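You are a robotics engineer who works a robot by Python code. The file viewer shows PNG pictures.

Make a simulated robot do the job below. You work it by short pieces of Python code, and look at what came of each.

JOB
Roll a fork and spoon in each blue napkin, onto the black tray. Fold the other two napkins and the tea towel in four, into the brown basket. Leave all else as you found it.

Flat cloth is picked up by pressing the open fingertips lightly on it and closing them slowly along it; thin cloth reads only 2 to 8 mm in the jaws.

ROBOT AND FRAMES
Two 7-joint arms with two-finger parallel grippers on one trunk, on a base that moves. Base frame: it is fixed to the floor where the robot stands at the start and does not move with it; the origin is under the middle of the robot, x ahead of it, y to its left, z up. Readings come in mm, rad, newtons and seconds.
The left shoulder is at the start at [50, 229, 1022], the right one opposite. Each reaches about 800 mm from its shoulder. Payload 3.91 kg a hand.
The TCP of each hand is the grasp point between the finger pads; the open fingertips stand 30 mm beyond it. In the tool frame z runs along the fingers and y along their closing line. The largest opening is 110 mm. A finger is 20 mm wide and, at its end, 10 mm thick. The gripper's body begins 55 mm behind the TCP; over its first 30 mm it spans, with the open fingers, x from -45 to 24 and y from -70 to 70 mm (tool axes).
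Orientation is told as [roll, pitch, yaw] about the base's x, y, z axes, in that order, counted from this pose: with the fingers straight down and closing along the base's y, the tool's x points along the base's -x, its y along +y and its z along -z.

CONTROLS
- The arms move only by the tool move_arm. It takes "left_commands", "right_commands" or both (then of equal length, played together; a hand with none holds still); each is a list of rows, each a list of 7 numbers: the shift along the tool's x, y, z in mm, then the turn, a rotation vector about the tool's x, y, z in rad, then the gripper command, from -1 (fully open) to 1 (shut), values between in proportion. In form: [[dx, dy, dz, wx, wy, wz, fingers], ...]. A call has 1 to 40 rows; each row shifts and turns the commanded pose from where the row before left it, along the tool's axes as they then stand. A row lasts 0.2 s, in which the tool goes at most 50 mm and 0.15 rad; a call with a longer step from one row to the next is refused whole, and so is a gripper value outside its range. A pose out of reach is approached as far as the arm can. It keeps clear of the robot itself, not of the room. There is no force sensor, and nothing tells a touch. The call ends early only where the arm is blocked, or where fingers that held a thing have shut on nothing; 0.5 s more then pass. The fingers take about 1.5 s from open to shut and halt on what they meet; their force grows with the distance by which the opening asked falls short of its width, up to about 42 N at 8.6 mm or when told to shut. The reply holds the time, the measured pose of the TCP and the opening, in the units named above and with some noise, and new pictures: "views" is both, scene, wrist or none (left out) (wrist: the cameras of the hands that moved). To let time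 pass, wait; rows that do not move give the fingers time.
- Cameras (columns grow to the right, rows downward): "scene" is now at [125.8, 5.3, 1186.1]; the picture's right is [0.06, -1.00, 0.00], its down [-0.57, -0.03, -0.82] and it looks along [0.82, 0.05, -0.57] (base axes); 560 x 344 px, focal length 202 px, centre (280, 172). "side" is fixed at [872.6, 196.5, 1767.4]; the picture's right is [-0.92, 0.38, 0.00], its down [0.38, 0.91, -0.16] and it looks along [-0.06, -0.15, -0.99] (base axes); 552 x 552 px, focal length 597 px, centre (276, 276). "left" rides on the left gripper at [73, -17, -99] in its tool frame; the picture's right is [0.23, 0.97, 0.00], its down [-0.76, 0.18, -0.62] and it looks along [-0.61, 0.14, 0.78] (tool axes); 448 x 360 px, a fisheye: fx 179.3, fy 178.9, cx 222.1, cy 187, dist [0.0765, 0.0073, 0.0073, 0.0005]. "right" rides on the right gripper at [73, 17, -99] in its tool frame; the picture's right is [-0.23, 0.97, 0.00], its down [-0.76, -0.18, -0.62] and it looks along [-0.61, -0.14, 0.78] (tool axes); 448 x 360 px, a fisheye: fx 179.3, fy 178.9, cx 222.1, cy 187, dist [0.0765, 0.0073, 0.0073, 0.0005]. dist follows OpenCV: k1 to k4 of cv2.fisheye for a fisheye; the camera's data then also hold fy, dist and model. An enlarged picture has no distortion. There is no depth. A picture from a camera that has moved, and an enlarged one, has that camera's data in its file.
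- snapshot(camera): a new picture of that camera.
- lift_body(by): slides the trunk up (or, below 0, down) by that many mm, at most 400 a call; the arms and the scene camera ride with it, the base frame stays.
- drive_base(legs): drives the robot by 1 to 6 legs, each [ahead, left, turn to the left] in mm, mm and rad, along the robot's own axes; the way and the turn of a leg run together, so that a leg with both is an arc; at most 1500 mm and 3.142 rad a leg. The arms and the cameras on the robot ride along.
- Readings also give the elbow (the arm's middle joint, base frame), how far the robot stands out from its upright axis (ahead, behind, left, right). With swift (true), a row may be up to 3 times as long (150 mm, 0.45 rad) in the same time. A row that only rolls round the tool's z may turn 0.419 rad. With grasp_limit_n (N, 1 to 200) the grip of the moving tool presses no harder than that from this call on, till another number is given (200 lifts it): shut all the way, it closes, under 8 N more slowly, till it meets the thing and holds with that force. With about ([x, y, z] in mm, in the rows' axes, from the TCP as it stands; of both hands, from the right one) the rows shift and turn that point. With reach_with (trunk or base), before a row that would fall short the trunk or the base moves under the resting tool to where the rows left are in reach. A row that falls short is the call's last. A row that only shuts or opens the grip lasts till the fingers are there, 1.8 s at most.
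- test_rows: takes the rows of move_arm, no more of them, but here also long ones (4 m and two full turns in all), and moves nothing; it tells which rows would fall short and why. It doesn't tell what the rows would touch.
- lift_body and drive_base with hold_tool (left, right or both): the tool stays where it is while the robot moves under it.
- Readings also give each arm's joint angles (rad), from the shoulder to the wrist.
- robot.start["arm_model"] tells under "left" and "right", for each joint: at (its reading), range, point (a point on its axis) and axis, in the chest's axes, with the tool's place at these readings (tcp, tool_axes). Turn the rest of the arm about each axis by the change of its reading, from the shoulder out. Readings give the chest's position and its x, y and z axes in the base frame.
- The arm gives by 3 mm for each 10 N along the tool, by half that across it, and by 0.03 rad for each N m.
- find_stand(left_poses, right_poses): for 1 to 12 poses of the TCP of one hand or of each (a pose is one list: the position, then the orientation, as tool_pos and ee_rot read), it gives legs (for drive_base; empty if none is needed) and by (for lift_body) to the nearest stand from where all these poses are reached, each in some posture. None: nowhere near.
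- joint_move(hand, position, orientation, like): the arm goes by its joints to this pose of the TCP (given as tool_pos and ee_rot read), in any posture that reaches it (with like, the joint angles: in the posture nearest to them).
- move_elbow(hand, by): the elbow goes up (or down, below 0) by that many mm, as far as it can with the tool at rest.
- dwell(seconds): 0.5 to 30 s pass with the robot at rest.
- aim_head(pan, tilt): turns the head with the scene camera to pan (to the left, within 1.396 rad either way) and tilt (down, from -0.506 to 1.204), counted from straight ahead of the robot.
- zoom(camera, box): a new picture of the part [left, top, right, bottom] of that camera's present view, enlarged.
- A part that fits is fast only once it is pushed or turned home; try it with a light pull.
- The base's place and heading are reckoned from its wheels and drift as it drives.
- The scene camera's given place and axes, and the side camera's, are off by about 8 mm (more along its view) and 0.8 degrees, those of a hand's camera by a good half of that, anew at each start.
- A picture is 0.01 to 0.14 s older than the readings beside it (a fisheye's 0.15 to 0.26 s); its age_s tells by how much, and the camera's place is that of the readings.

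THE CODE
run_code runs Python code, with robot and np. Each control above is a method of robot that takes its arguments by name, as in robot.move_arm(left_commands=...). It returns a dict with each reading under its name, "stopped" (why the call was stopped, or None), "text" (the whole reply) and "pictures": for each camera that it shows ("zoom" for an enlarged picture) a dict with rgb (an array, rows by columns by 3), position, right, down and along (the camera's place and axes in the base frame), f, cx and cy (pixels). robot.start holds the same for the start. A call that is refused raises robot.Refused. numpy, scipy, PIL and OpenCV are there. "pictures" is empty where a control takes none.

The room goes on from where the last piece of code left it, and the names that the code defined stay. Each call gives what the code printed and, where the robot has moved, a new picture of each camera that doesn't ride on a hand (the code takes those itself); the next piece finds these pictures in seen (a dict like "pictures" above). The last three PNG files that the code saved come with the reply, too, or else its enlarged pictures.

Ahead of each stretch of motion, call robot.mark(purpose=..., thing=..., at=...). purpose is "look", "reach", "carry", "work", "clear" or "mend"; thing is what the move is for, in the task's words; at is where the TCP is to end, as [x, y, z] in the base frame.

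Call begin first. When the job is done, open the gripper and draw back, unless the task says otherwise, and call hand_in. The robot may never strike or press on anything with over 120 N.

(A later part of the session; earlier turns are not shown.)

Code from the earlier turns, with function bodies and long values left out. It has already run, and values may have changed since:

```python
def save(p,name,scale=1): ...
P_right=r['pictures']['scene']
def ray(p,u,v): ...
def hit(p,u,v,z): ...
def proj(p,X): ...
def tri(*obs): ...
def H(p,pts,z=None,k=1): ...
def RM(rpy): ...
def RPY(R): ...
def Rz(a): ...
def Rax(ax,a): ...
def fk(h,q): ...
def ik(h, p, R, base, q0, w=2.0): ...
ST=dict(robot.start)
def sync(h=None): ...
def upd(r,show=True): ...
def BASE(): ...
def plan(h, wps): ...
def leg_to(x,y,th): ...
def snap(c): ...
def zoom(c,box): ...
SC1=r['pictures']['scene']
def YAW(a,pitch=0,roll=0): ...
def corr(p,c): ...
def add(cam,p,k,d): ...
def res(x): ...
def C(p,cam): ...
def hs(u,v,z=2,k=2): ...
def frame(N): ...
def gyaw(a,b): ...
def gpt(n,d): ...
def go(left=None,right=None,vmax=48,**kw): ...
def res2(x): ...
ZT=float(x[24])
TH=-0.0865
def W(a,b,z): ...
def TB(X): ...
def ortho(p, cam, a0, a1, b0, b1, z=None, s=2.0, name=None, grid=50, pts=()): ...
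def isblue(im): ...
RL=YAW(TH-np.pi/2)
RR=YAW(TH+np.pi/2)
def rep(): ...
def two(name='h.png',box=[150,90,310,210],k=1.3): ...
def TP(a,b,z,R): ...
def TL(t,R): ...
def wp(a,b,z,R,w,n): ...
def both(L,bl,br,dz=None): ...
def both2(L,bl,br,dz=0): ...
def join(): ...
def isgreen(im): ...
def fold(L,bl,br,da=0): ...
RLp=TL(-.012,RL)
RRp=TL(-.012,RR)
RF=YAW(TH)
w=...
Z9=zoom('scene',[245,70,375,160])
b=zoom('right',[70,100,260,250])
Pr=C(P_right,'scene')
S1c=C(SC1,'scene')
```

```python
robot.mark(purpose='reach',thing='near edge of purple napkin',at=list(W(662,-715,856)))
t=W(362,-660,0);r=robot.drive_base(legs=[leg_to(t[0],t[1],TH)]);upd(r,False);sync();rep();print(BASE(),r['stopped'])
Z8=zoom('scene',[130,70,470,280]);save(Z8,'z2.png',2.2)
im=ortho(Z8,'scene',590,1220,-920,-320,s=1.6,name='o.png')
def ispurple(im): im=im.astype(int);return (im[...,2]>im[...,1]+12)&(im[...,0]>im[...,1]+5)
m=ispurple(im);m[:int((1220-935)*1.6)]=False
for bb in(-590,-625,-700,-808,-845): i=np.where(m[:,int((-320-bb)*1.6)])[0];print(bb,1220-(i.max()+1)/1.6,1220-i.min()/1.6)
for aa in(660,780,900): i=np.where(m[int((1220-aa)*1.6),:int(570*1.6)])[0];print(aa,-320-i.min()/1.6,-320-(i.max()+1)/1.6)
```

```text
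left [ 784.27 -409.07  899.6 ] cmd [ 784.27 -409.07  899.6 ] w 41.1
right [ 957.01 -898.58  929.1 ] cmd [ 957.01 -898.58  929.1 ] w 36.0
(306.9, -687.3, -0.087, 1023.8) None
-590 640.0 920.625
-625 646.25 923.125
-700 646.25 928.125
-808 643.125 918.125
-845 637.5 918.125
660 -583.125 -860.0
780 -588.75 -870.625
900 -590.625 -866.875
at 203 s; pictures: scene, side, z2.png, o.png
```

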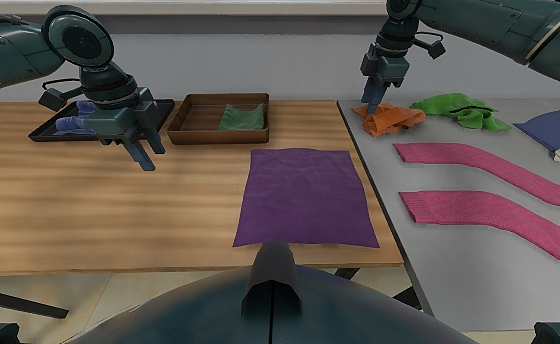

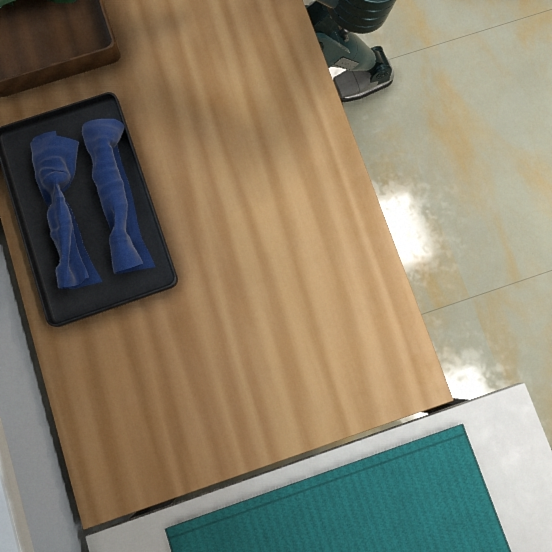

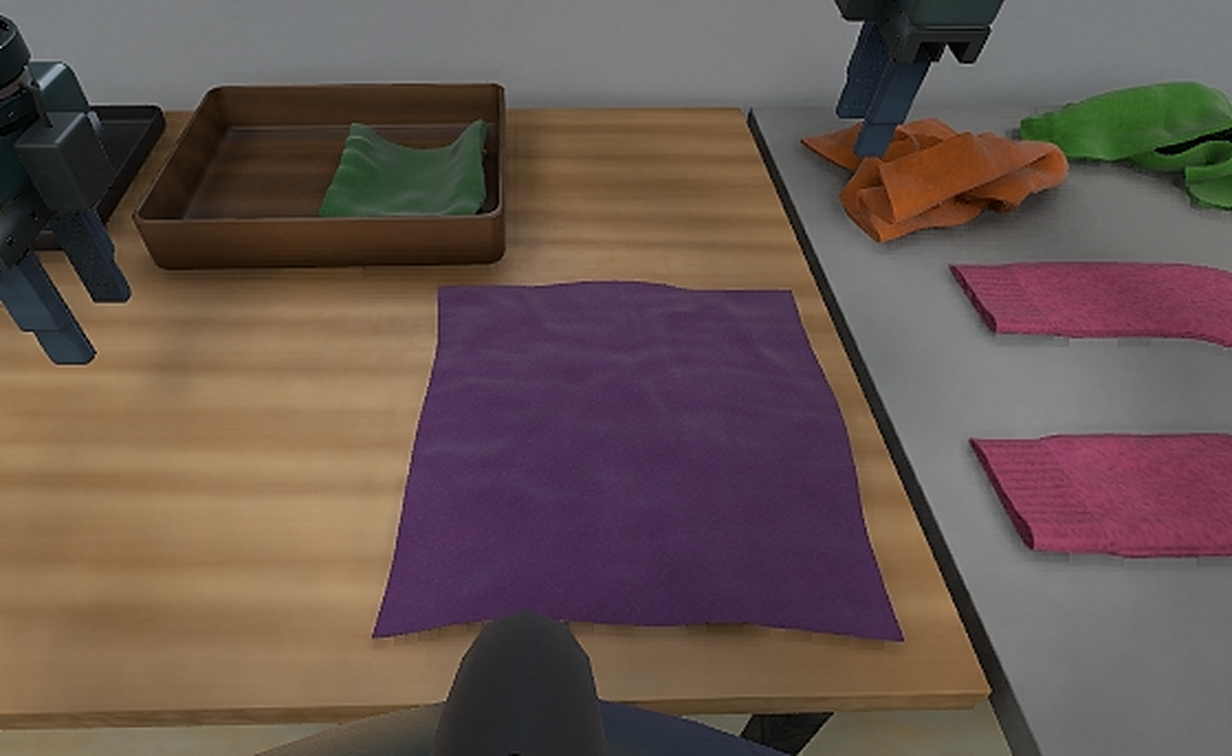

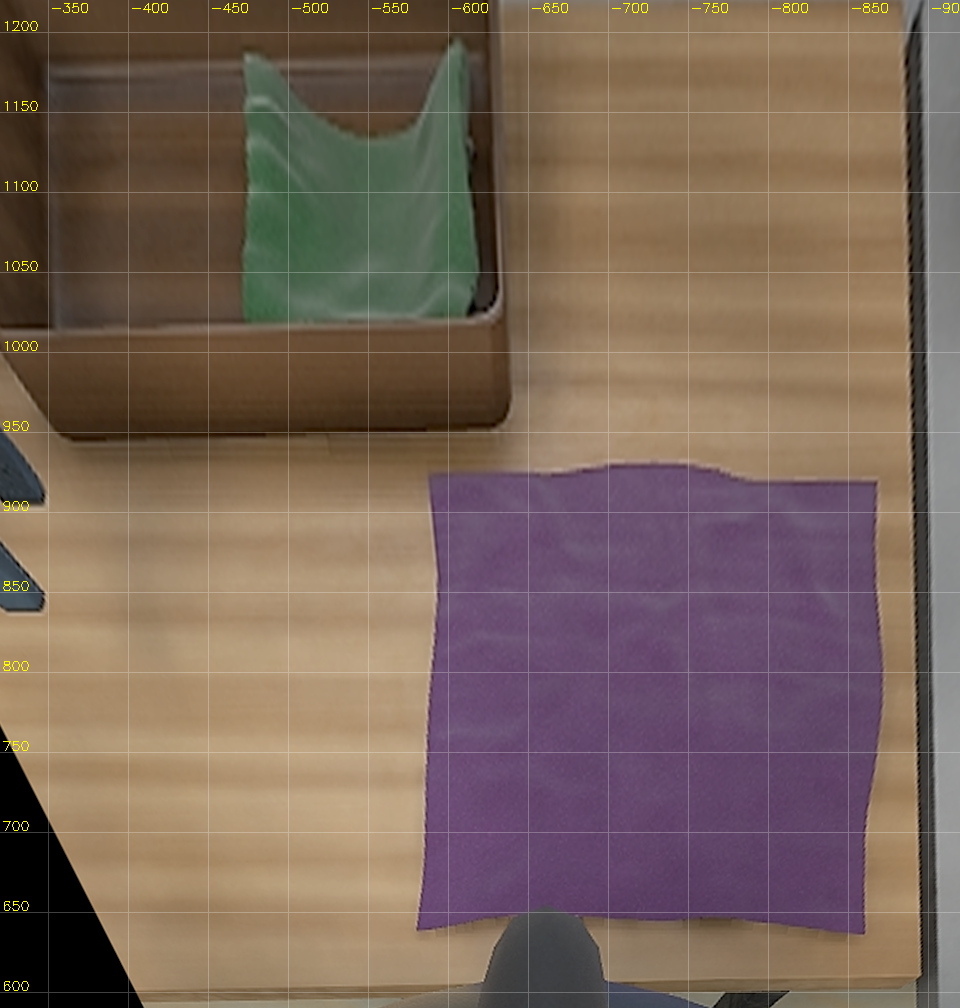

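```python
r=go(left=[wp(667,-629,826,RL,33,8)],right=[wp(664,-813,826,RR,33,8)],show=False);rep()
a,b=two(box=[90,40,400,260])
ia=ortho(a,'left',600,940,-700,-550,s=2.8);ib=ortho(b,'right',600,940,-890,-740,s=2.8)
for im,b1,bs in((ia,-550,(-592,-610,-620,-629)),(ib,-740,(-850,-832,-822,-813))):
    m=ispurple(im)
    for bb in bs: i=np.where(m[:,int((b1-bb)*2.8)])[0];print(bb,940-(i.max()+1)/2.8,940-i.min()/2.8)
```

```text
left [ 666.61 -629.87  856.2 ] cmd [ 667. -629.  856.] w 32.3
right [ 663.94 -813.28  856.  ] cmd [ 664. -813.  856.] w 33.0
-592 638.9285714285713 921.4285714285714
-610 641.7857142857142 924.2857142857143
-620 643.5714285714286 922.8571428571429
-629 644.6428571428571 923.5714285714286
-850 638.5714285714286 847.8571428571429
-832 641.0714285714286 867.1428571428571
-822 642.5 877.8571428571429
-813 643.9285714285713 887.1428571428571
at 205 s; pictures: scene, side, h.png
```

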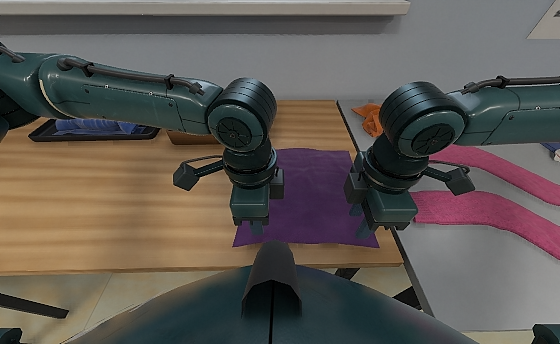

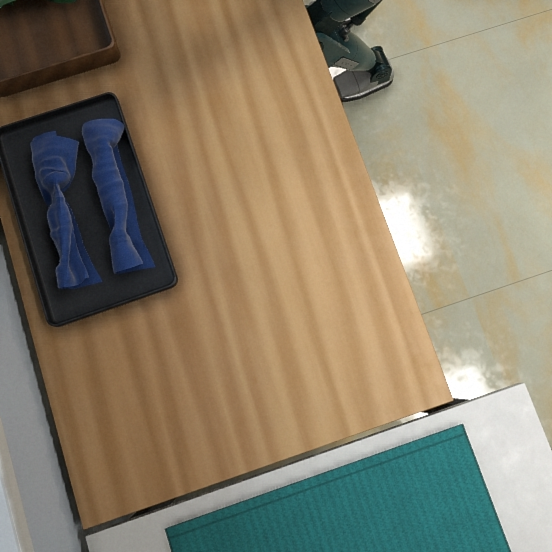

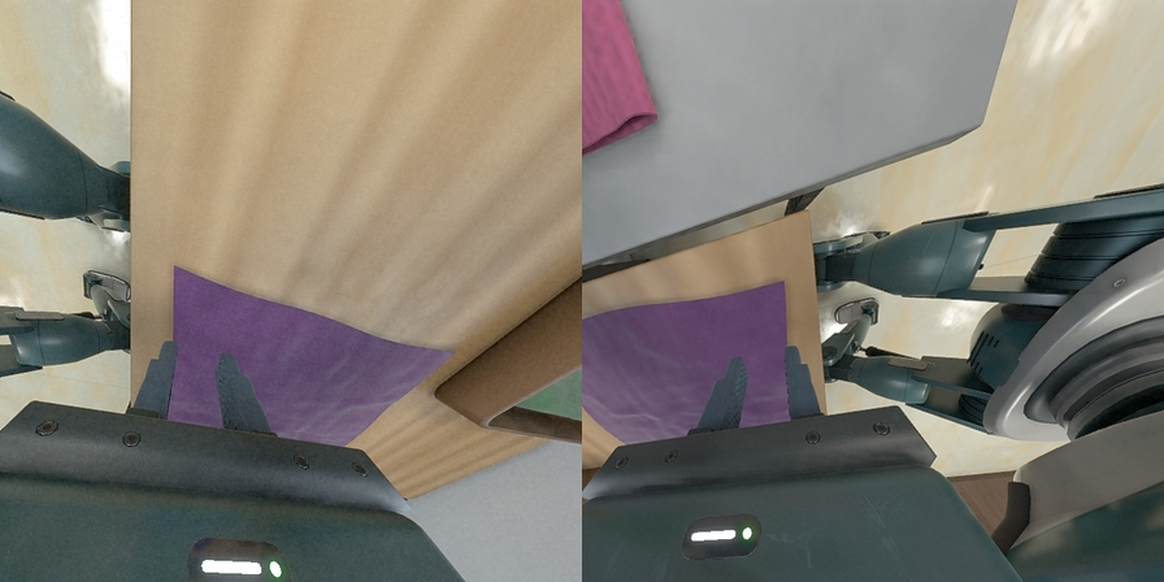

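```python
r=go(left=[(W(667,-629,818),RLp,33,2),(W(667,-629,809.2),None,33,3)],right=[(W(666.5,-813,818),RRp,33,2),(W(666.5,-813,809),None,33,3)],show=False);rep()
robot.mark(purpose='work',thing='fold purple napkin in half',at=list(W(903,-727,824)))
r=go(left=[(W(676,-629,809.2),None,0,9),(None,None,0,1)],right=[(W(675.5,-813,809),None,0,9),(None,None,0,1)],show=False);rep()
a,b=two(box=[150,90,310,210]);Z9=zoom('scene',[215,125,405,265]);ortho(Z9,'scene',600,960,-900,-550,s=2.4,name='o.png');
```

```text
left [ 666.87 -629.44  812.3 ] cmd [ 667.  -629.   809.2] w 32.3
right [ 666.43 -813.07  812.2 ] cmd [ 666.5 -813.   809. ] w 33.0
left [ 676.05 -629.95  812.2 ] cmd [ 676.  -629.   809.2] w 0.0
right [ 676.43 -812.6   812.1 ] cmd [ 675.5 -813.   809. ] w 0.0
at 209 s; pictures: scene, side, h.png, o.png
```

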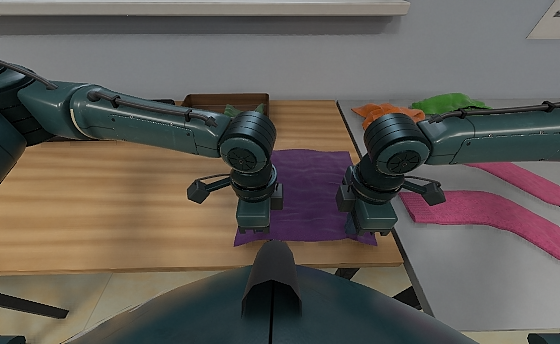

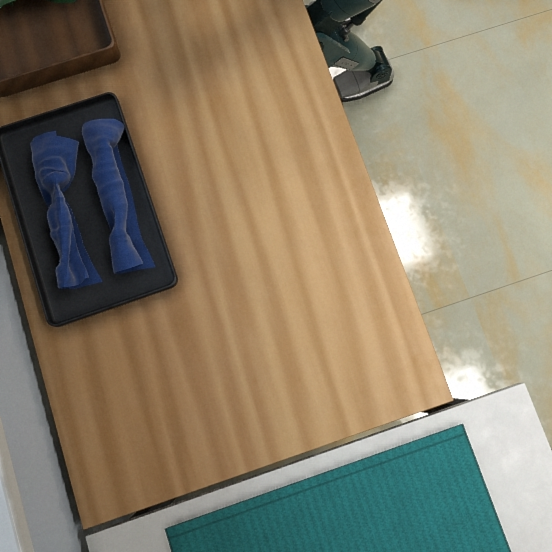

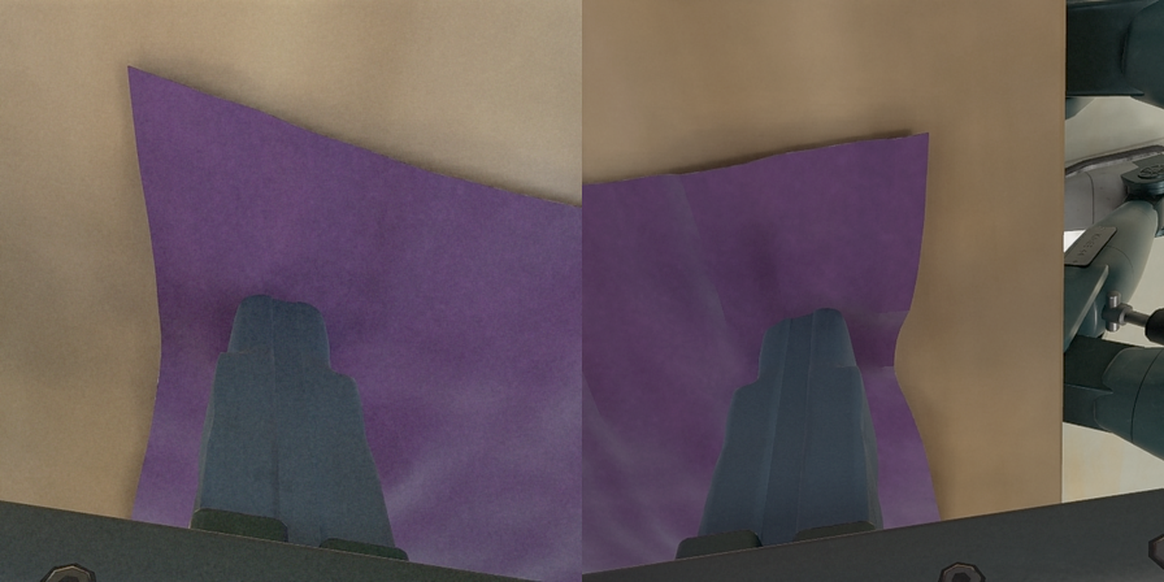

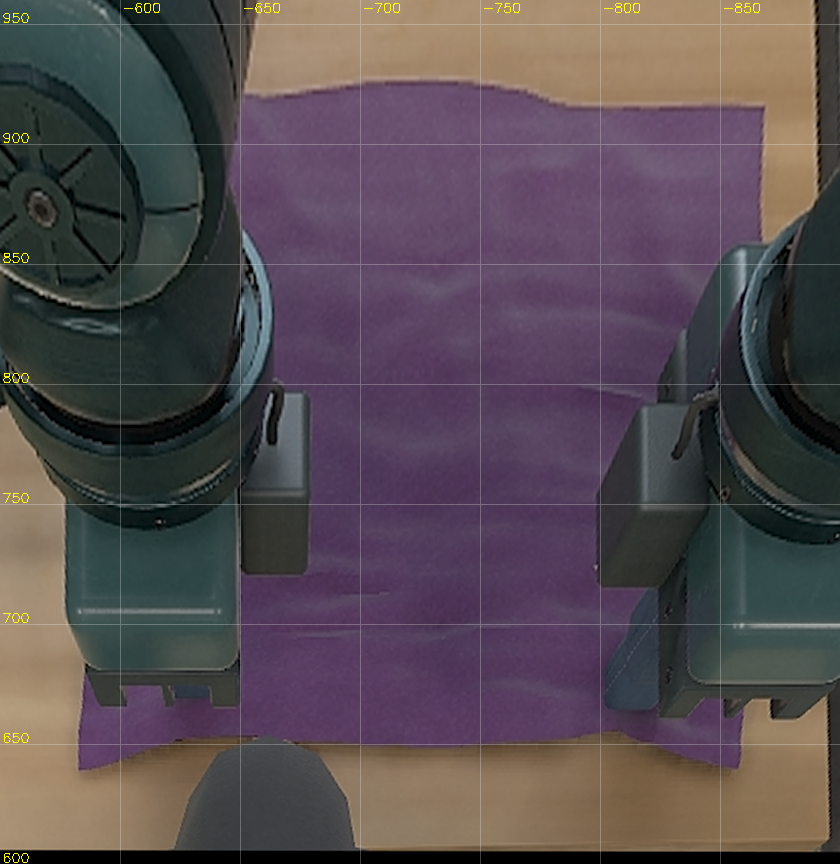

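```python
print(ST['left_ee_rot'],ST['right_ee_rot'])
robot.mark(purpose='mend',thing='purple napkin: pinch the near edge anew',at=list(W(675,-720,810)))
RLp=TL(-.004,RL);RRp=TL(-.004,RR)
r=go(left=[(W(676,-629,818),RLp,0,1),(W(674,-627,819),None,38,3),(W(674,-627,807.5),None,38,3)],right=[(W(675.5,-813,818),RRp,0,1),(W(674,-815,819),None,38,3),(W(674,-815,807.5),None,38,3)],show=False);rep();print(ST['left_ee_rot'],ST['right_ee_rot'])
r=go(left=[(W(678,-627,807.5),None,18,5)],right=[(W(678,-815,807.5),None,18,5)],show=False);rep();print(ST['left_ee_rot'],ST['right_ee_rot'])
a,b=two(box=[150,90,310,210])
```

```text
[-0.007, 0.0, -1.658] [0.011, 0.0, 1.482]
left [ 674.27 -627.9   812.1 ] cmd [ 674.  -627.   807.5] w 37.7
right [ 674.01 -814.72  812.  ] cmd [ 674.  -815.   807.5] w 37.7
[0.0, -0.002, -1.656] [0.0, 0.0, 1.482]
left [ 676.88 -627.97  812.1 ] cmd [ 678.  -627.   807.5] w 17.7
right [ 677.08 -814.25  812.1 ] cmd [ 678.  -815.   807.5] w 17.7
[-0.001, -0.004, -1.661] [0.002, -0.002, 1.485]
at 214 s; pictures: scene, side, h.png
```

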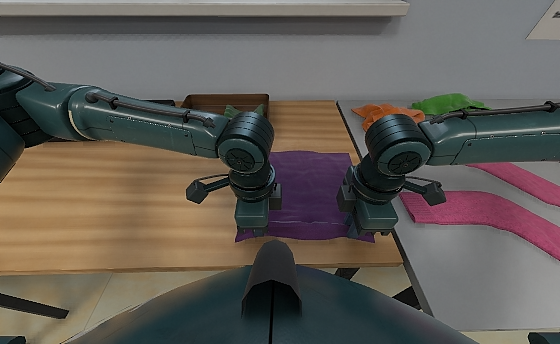

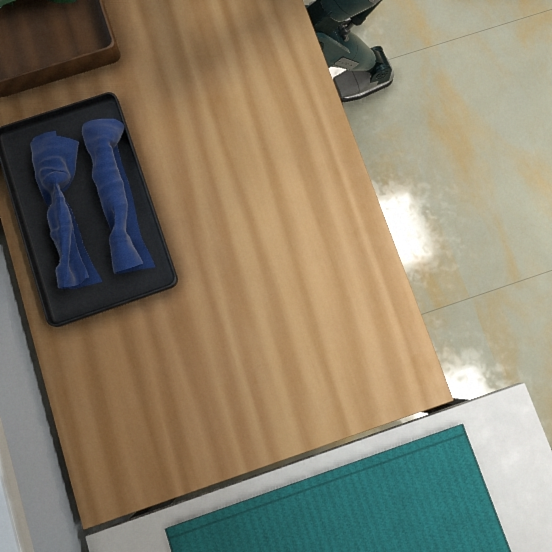

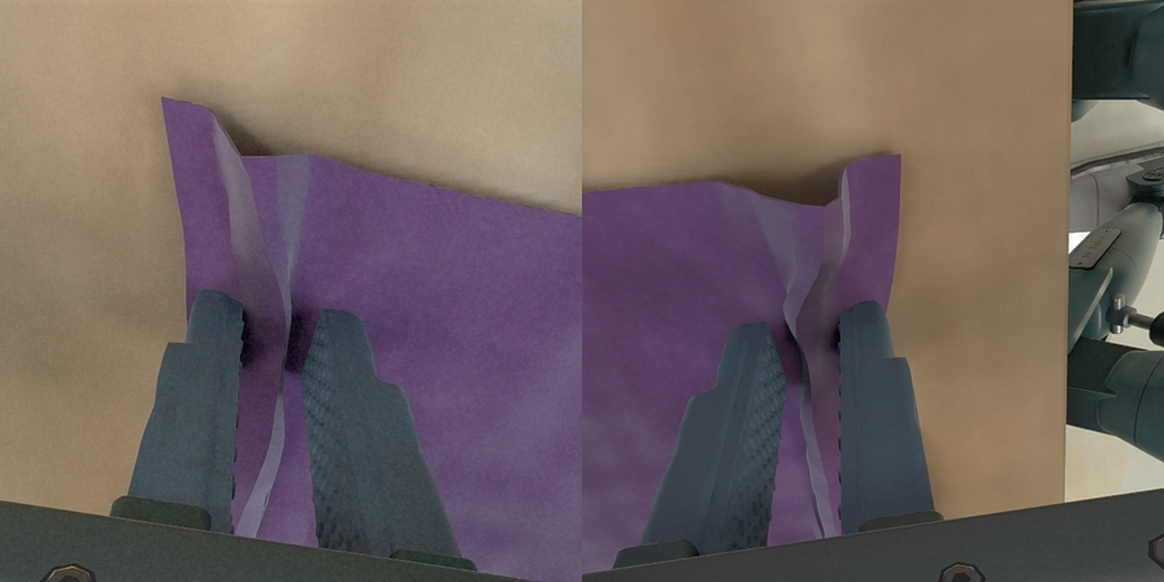

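```python
r=go(left=[(W(682,-627,808.5),None,0,4),(None,None,0,1)],right=[(W(682,-815,808.5),None,0,4),(None,None,0,1)],show=False);rep()
Z9=zoom('scene',[215,125,405,265]);m=ispurple(ortho(Z9,'scene',600,940,-900,-550,s=2))
for bb in(-665,-700,-780,-815,-845): i=np.where(m[:,int((-550-bb)*2)])[0];print(bb,940-i.min()/2)
robot.mark(purpose='work',thing='fold purple napkin in half',at=list(W(884,-727,824)))
if min(ST['left_grip_width'],ST['right_grip_width'])>1.0:
    L=[(685,0,803,0,0,2),(714,-1,840,-.1,0,3),(773,-3,856,-.25,0,3),(831,-5,834,-.4,0,3),(869,-7,797,-.45,0,4)]
    r=go(left=[wp(a,-628+d,z,TL(t,RL),w,n) for a,d,z,t,w,n in L],right=[wp(a-3,-814+d,z,TL(t,RR),w,n) for a,d,z,t,w,n in L],show=False);rep()
    a,b=two(box=[130,70,330,230]);Z9=zoom('scene',[215,125,395,245]);save(Z9,'z2.png',1.8)
    ia=ortho(a,'left',750,950,-700,-560,z=ZT+3,s=3.2,name='o1.png',grid=25);ib=ortho(b,'right',750,950,-895,-755,z=ZT+3,s=3.2,name='o2.png',grid=25);join()
```

```text
left [ 680.79 -627.93  812.2 ] cmd [ 682.  -627.   808.5] w 2.0
right [ 680.99 -814.21  812.  ] cmd [ 682.  -815.   808.5] w 2.0
-665 909.5
-700 914.5
-780 907.0
-815 905.5
-845 907.0
left [ 881.74 -634.8   823.5 ] cmd [ 882.05 -635.    824.01] w 2.0
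right [ 878.37 -821.69  823.4 ] cmd [ 879.05 -821.    824.01] w 2.0
at 223 s; pictures: scene, side, h.png, z2.png, o.png
```

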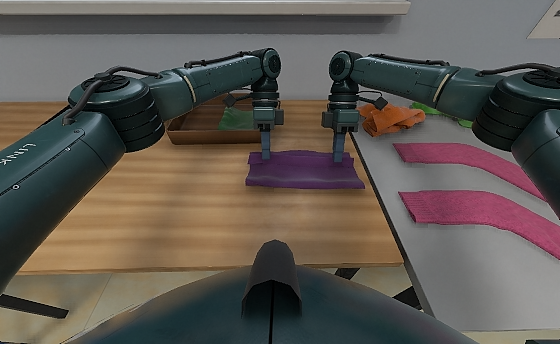

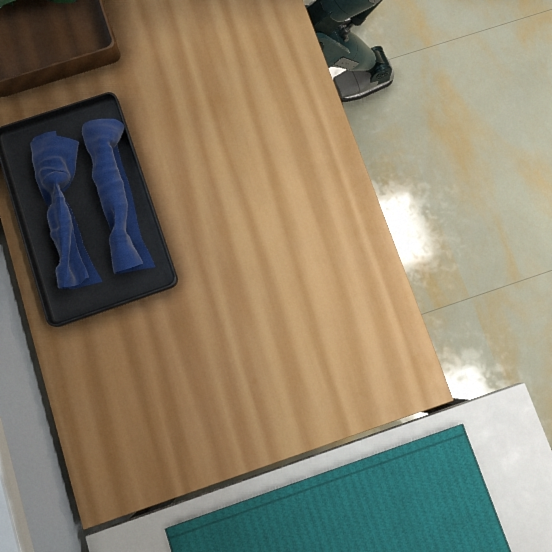

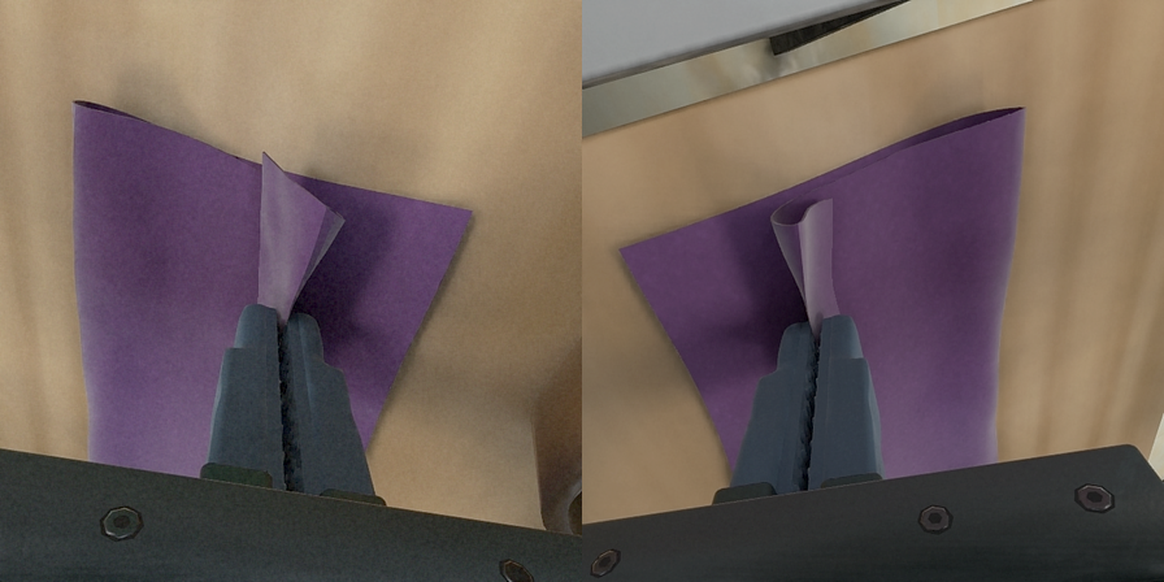

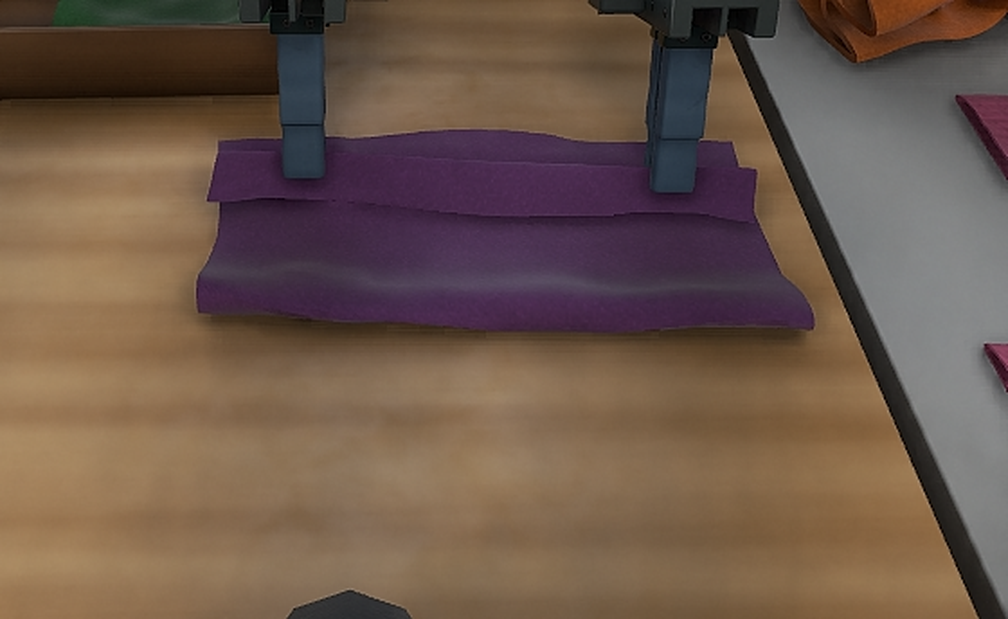

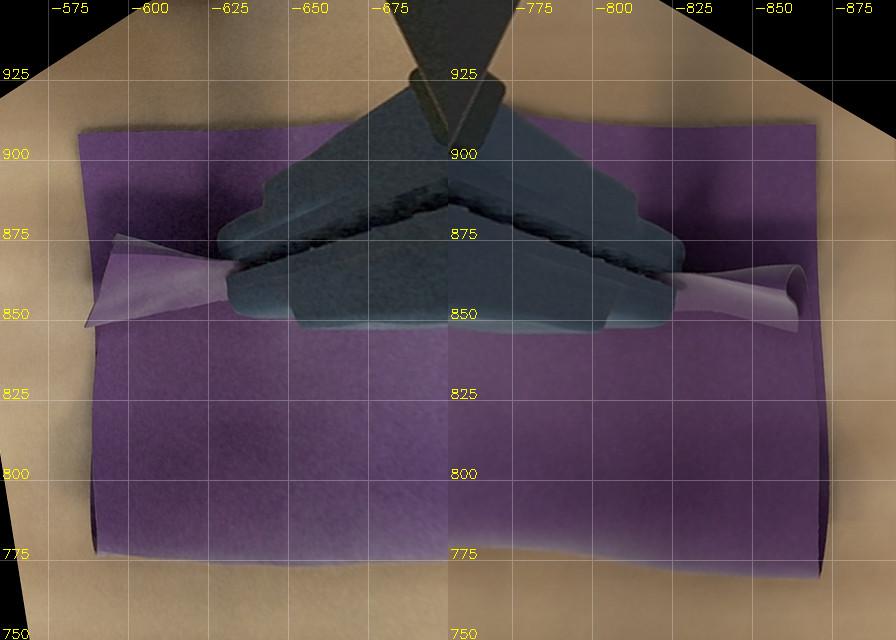

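```python
L=[(866,801,-.42,22,3),(870,795,-.25,26,2),(888,790,-.08,26,2),(905,792,0,24,2),(904,835,0,24,2)]
wl=[wp(a,-635,z,TL(t,RL),w,n) for a,z,t,w,n in L];wr=[wp(a-2,-821,z,TL(t,RR),w,n) for a,z,t,w,n in L]
robot.mark(purpose='work',thing='purple napkin: lay the edge flat',at=list(W(905,-727,822)))
r=go(left=wl,right=wr,show=False)
robot.mark(purpose='reach',thing='middle of the half-folded purple napkin',at=list(W(842,-728,813)))
r=go(left=[wp(842,-728,842,RF,60,11)],right=[wp(760,-960,900,RR,40,11)],show=False);rep()
Z9=zoom('scene',[215,125,395,245]);save(Z9,'z2.png',1.8);a=zoom('left',[80,40,370,240]);save(a,'h.png',2)
ortho(a,'left',740,960,-900,-550,s=2.4,name='o.png');
```

```text
left [ 841.58 -728.52  871.3 ] cmd [ 842. -728.  872.] w 60.2
right [ 759.35 -959.69  930.1 ] cmd [ 760. -960.  930.] w 40.1
at 228 s; pictures: scene, side, z2.png, h.png, o.png
```

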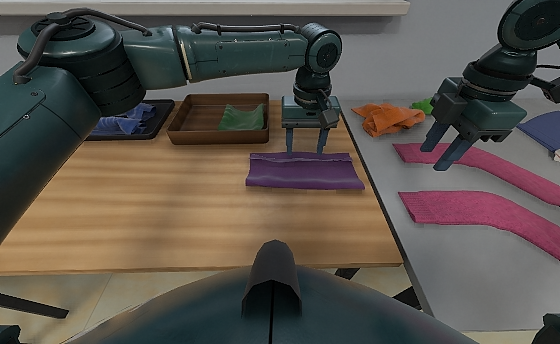

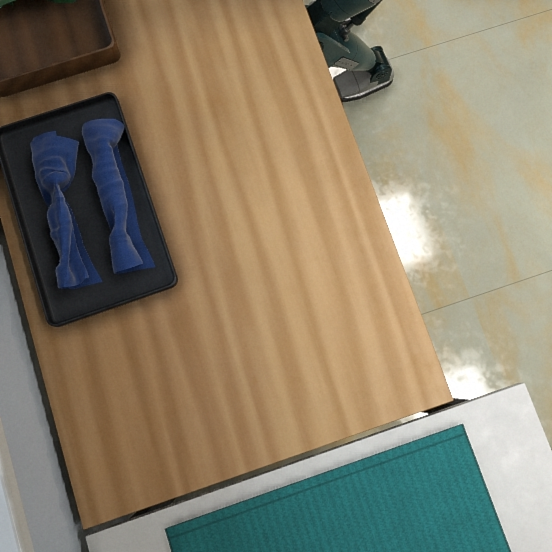

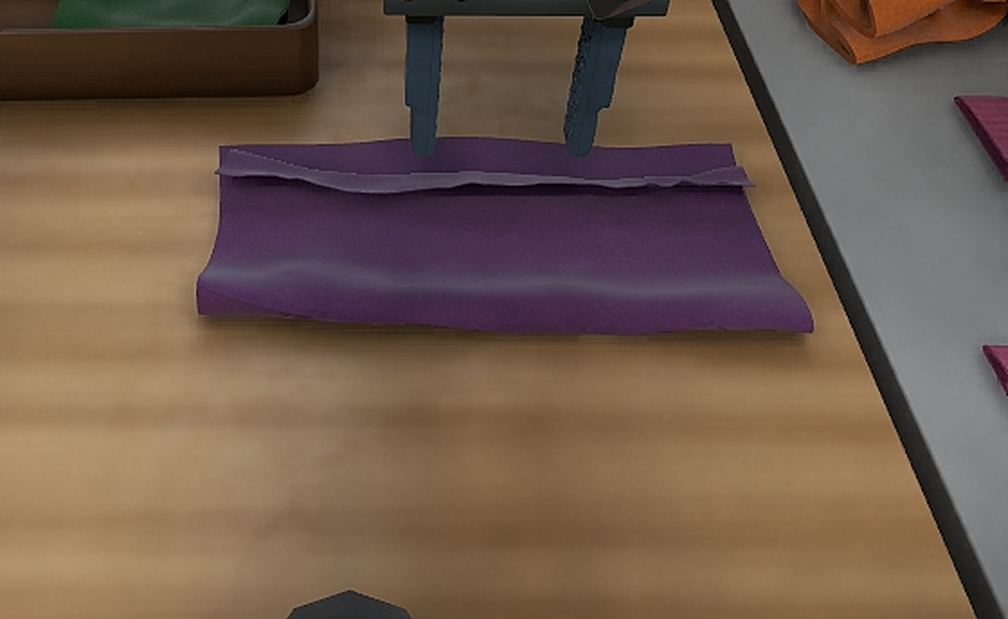

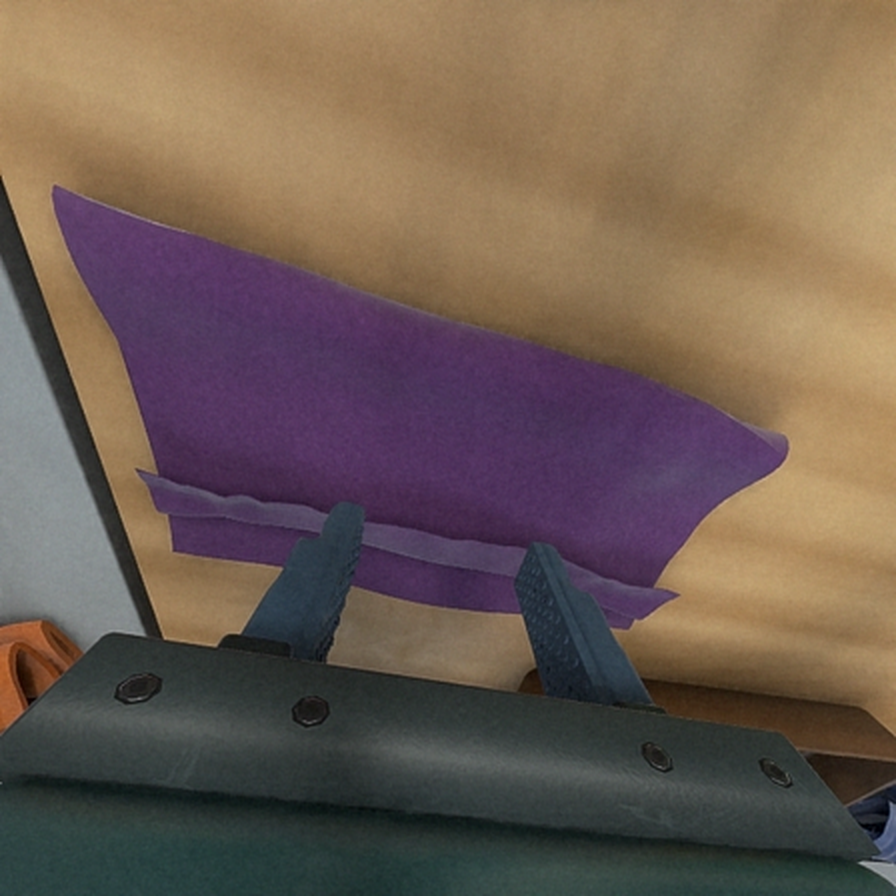

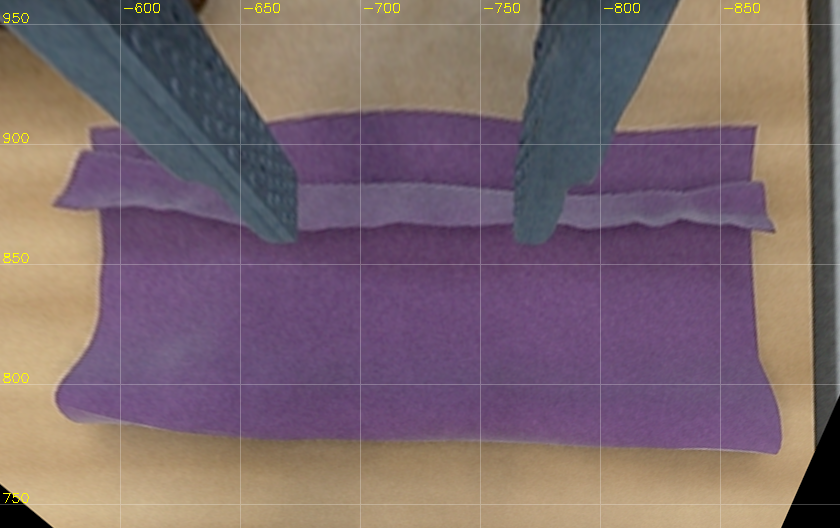

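```python
robot.mark(purpose='mend',thing='purple napkin: brush the hem flat',at=list(W(905,-728,816)))
r=go(left=[wp(840,-728,805,RF,106,2),wp(842,-728,786.5,RF,106,2),wp(880,-728,786,RF,106,3),wp(908,-728,786,RF,106,3),wp(910,-728,810,RF,106,2),wp(846,-728,842,RF,60,3)],show=False);rep()
Z9=zoom('scene',[215,125,395,245]);save(Z9,'z2.png',1.8);a=zoom('left',[80,40,370,240]);save(a,'h.png',2)
ortho(a,'left',740,960,-900,-550,s=2.4,name='o.png');
```

```text
left [ 846.06 -728.03  871.6 ] cmd [ 846. -728.  872.] w 59.5
right [ 759.65 -959.66  929.9 ] cmd [ 760. -960.  930.] w 40.1
at 232 s; pictures: scene, side, z2.png, h.png, o.png
```

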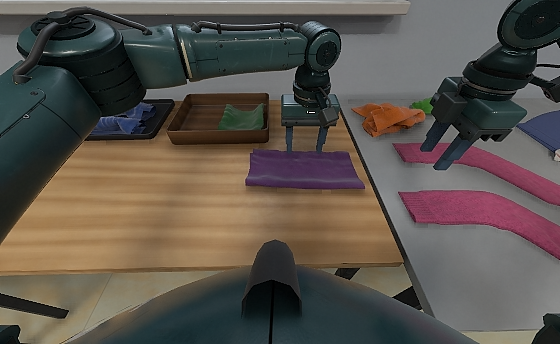

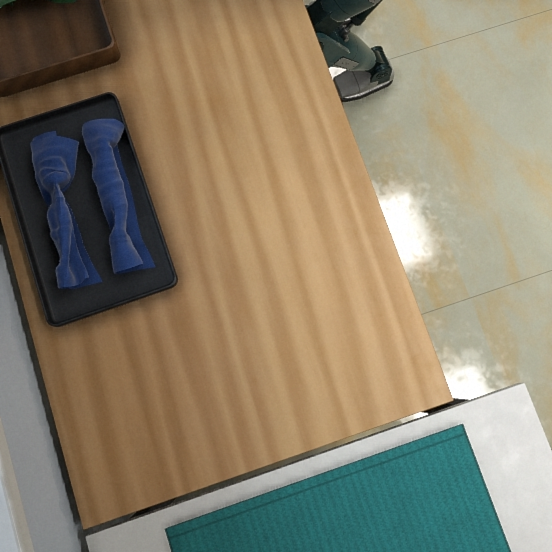

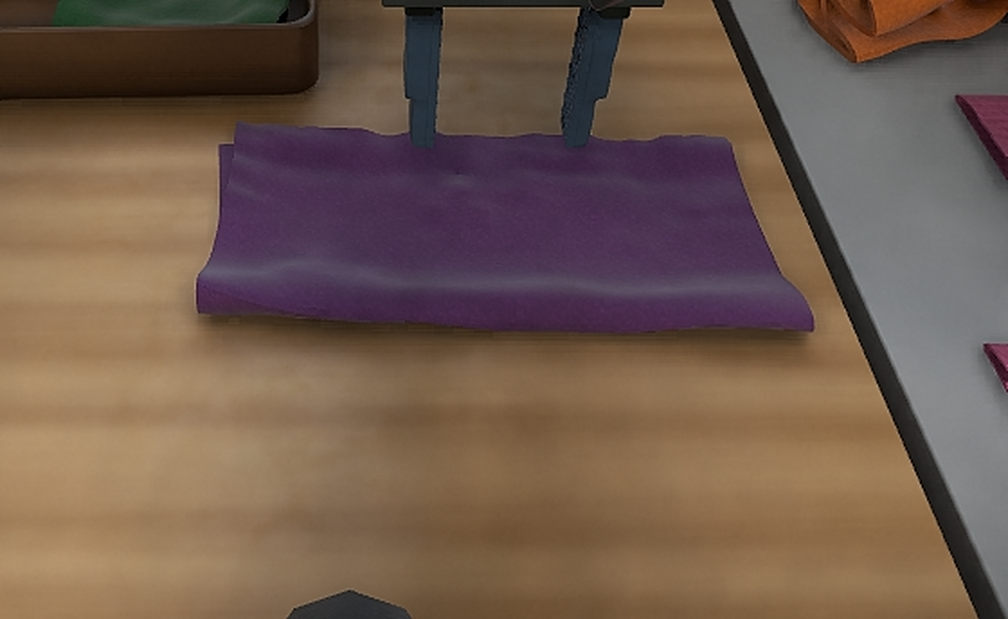

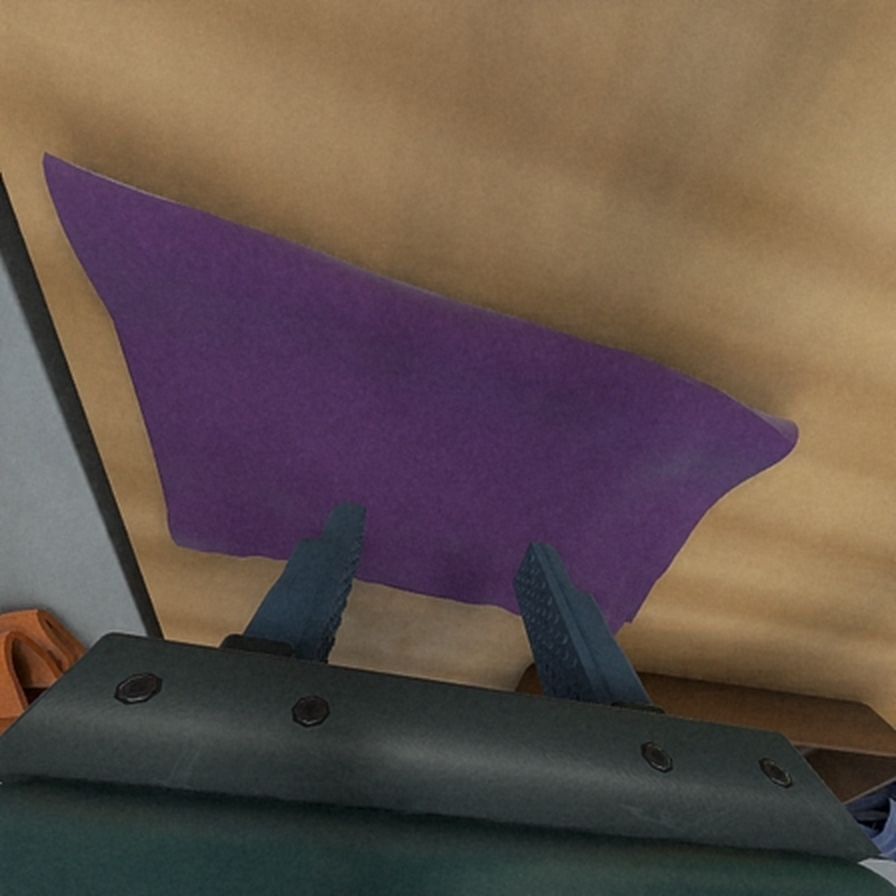

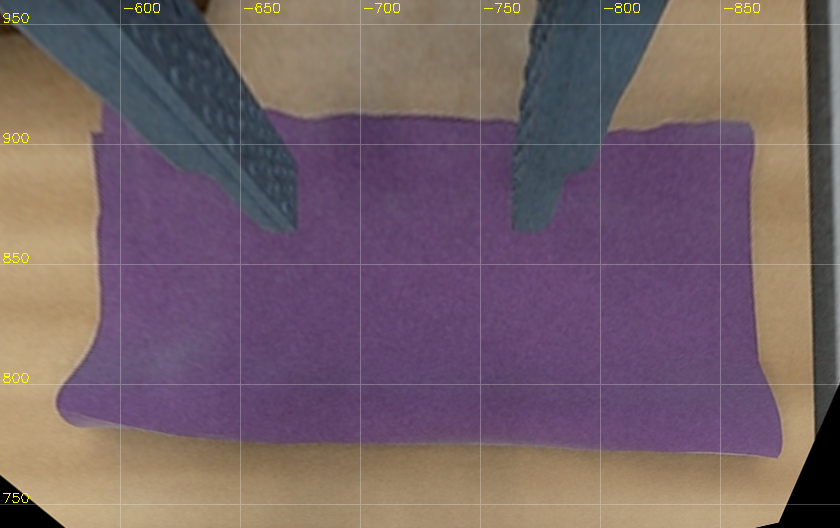

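```python
RG=YAW(TH-0.025)
robot.mark(purpose='reach',thing='middle of the half-folded purple napkin',at=list(W(843,-727,813)))
r=go(left=[(W(843,-727,822),RG,60,2),(W(843,-727,809),None,60,3)],show=False);rep()
robot.mark(purpose='work',thing='fold purple napkin in four',at=list(W(843,-700,960)))
r=go(left=[(None,None,0,12),(None,None,0,1)],show=False);rep()
Z9=zoom('scene',[215,125,395,245]);save(Z9,'z2.png',1.6)
```

```text
left [ 842.9 -727.5  812.1] cmd [ 843. -727.  809.] w 59.5
right [ 759.12 -959.4   930.3 ] cmd [ 760. -960.  930.] w 40.1
left [ 843.31 -727.56  812.2 ] cmd [ 843. -727.  809.] w 2.4
right [ 759.03 -959.51  930.3 ] cmd [ 760. -960.  930.] w 40.1
at 238 s; pictures: scene, side, z2.png
```

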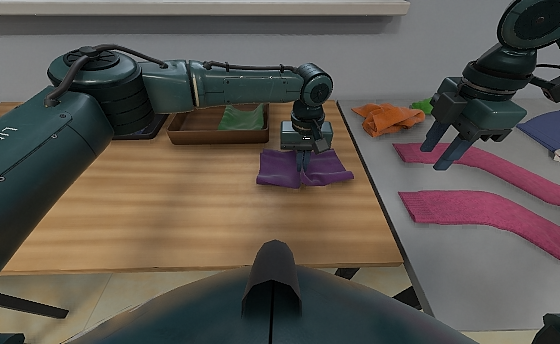

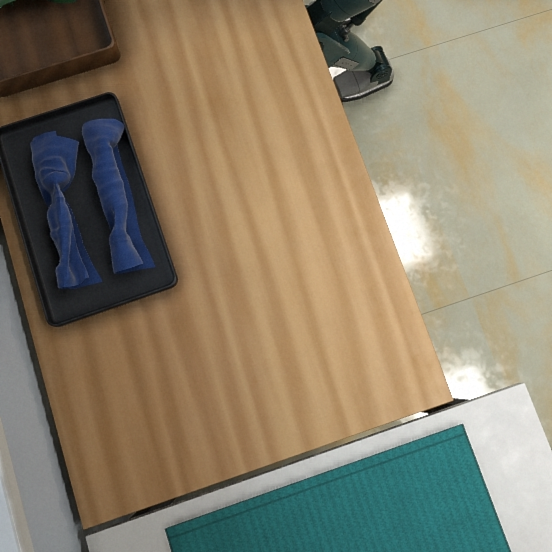

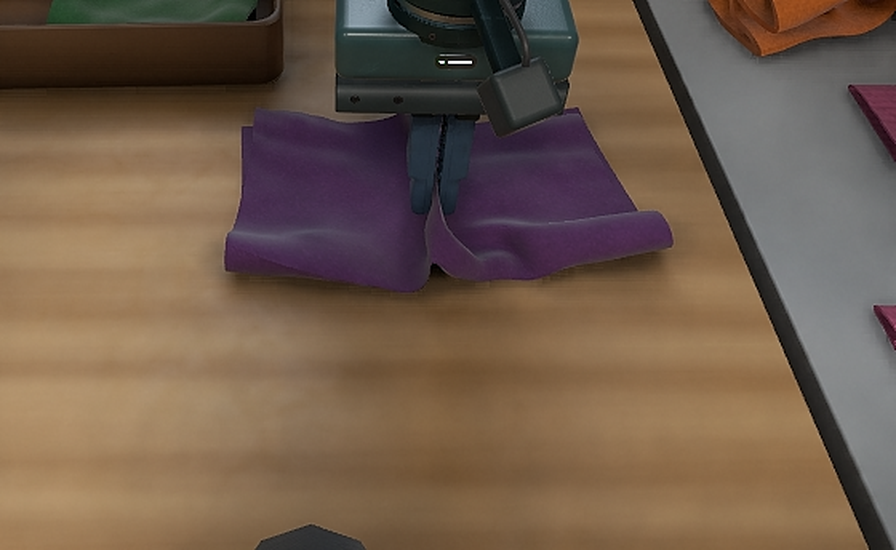

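```python
w=[wp(843,-727,815,RG,0,3),wp(843,-720,880,RG,0,4),wp(850,-670,935,YAW(TH-0.35),0,4)]
r=go(left=w,show=False);rep()
Z9=zoom('scene',[195,45,375,185]);save(Z9,'z1.png',1.5)
robot.mark(purpose='carry',thing='purple napkin into the brown basket',at=list(W(1000,-421,828)))
w=[wp(915,-540,970,TL(.2,YAW(TH-1.0)),0,5),wp(1035,-425,965,TL(.6,RL),0,5),wp(1120,-421,927,TL(.75,RL),0,4)]
go(left=w,test=True)
```

```text
left [ 849.89 -670.38  964.5 ] cmd [ 850. -670.  965.] w 2.4
right [ 759.55 -959.67  929.9 ] cmd [ 760. -960.  930.] w 40.1
left_commands 14 max step 36.7 0.139
every row is in reach
at 241 s; pictures: scene, side, z1.png
```

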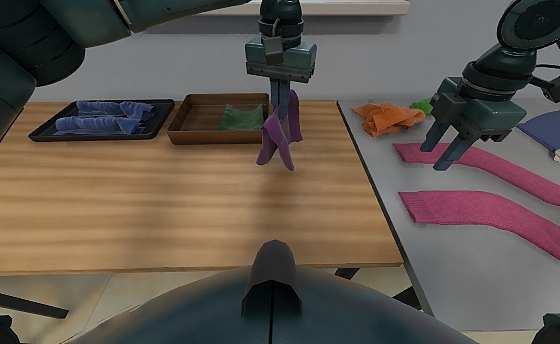

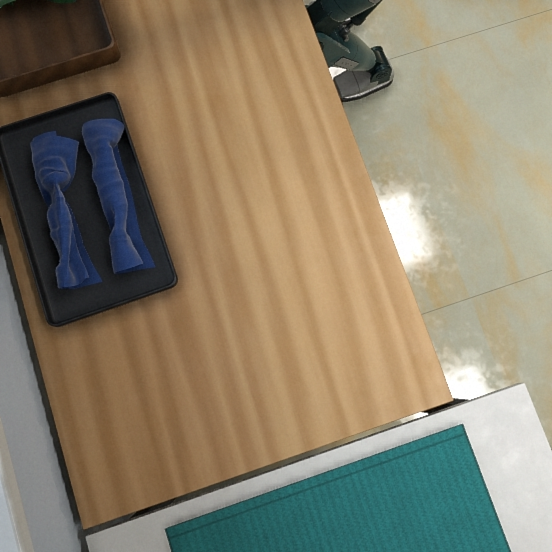

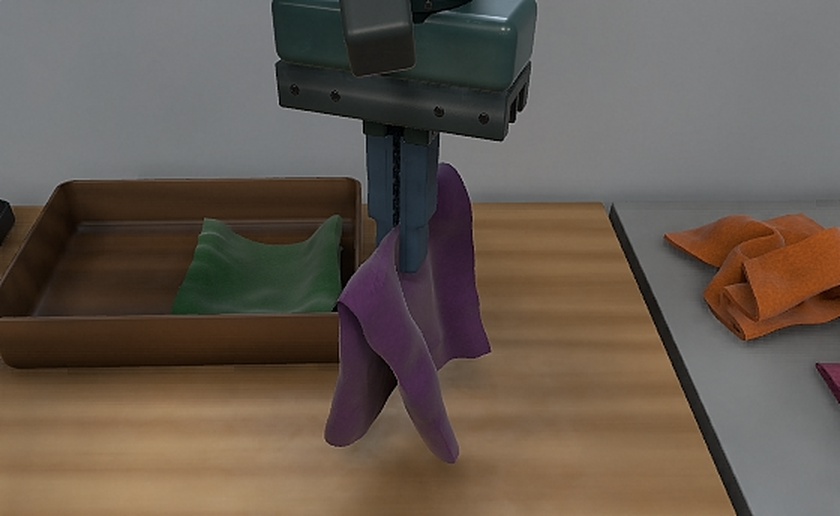

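```python
r=go(left=w,show=False);rep()
Z9=zoom('scene',[150,45,300,165]);save(Z9,'z2.png',1.8);b=zoom('left',[110,60,360,250]);save({'rgb':255*(b['rgb']/255.)**.6},'h.png',1.6);save(zoom('side',[0,0,160,130]),'z1.png',1.4)
```

```text
left [1099.69 -421.07  948.7 ] cmd [1099.55 -421.    948.95] w 2.4
right [ 759.54 -959.57  930.2 ] cmd [ 760. -960.  930.] w 40.1
at 246 s; pictures: scene, side, z2.png, h.png, z1.png
```

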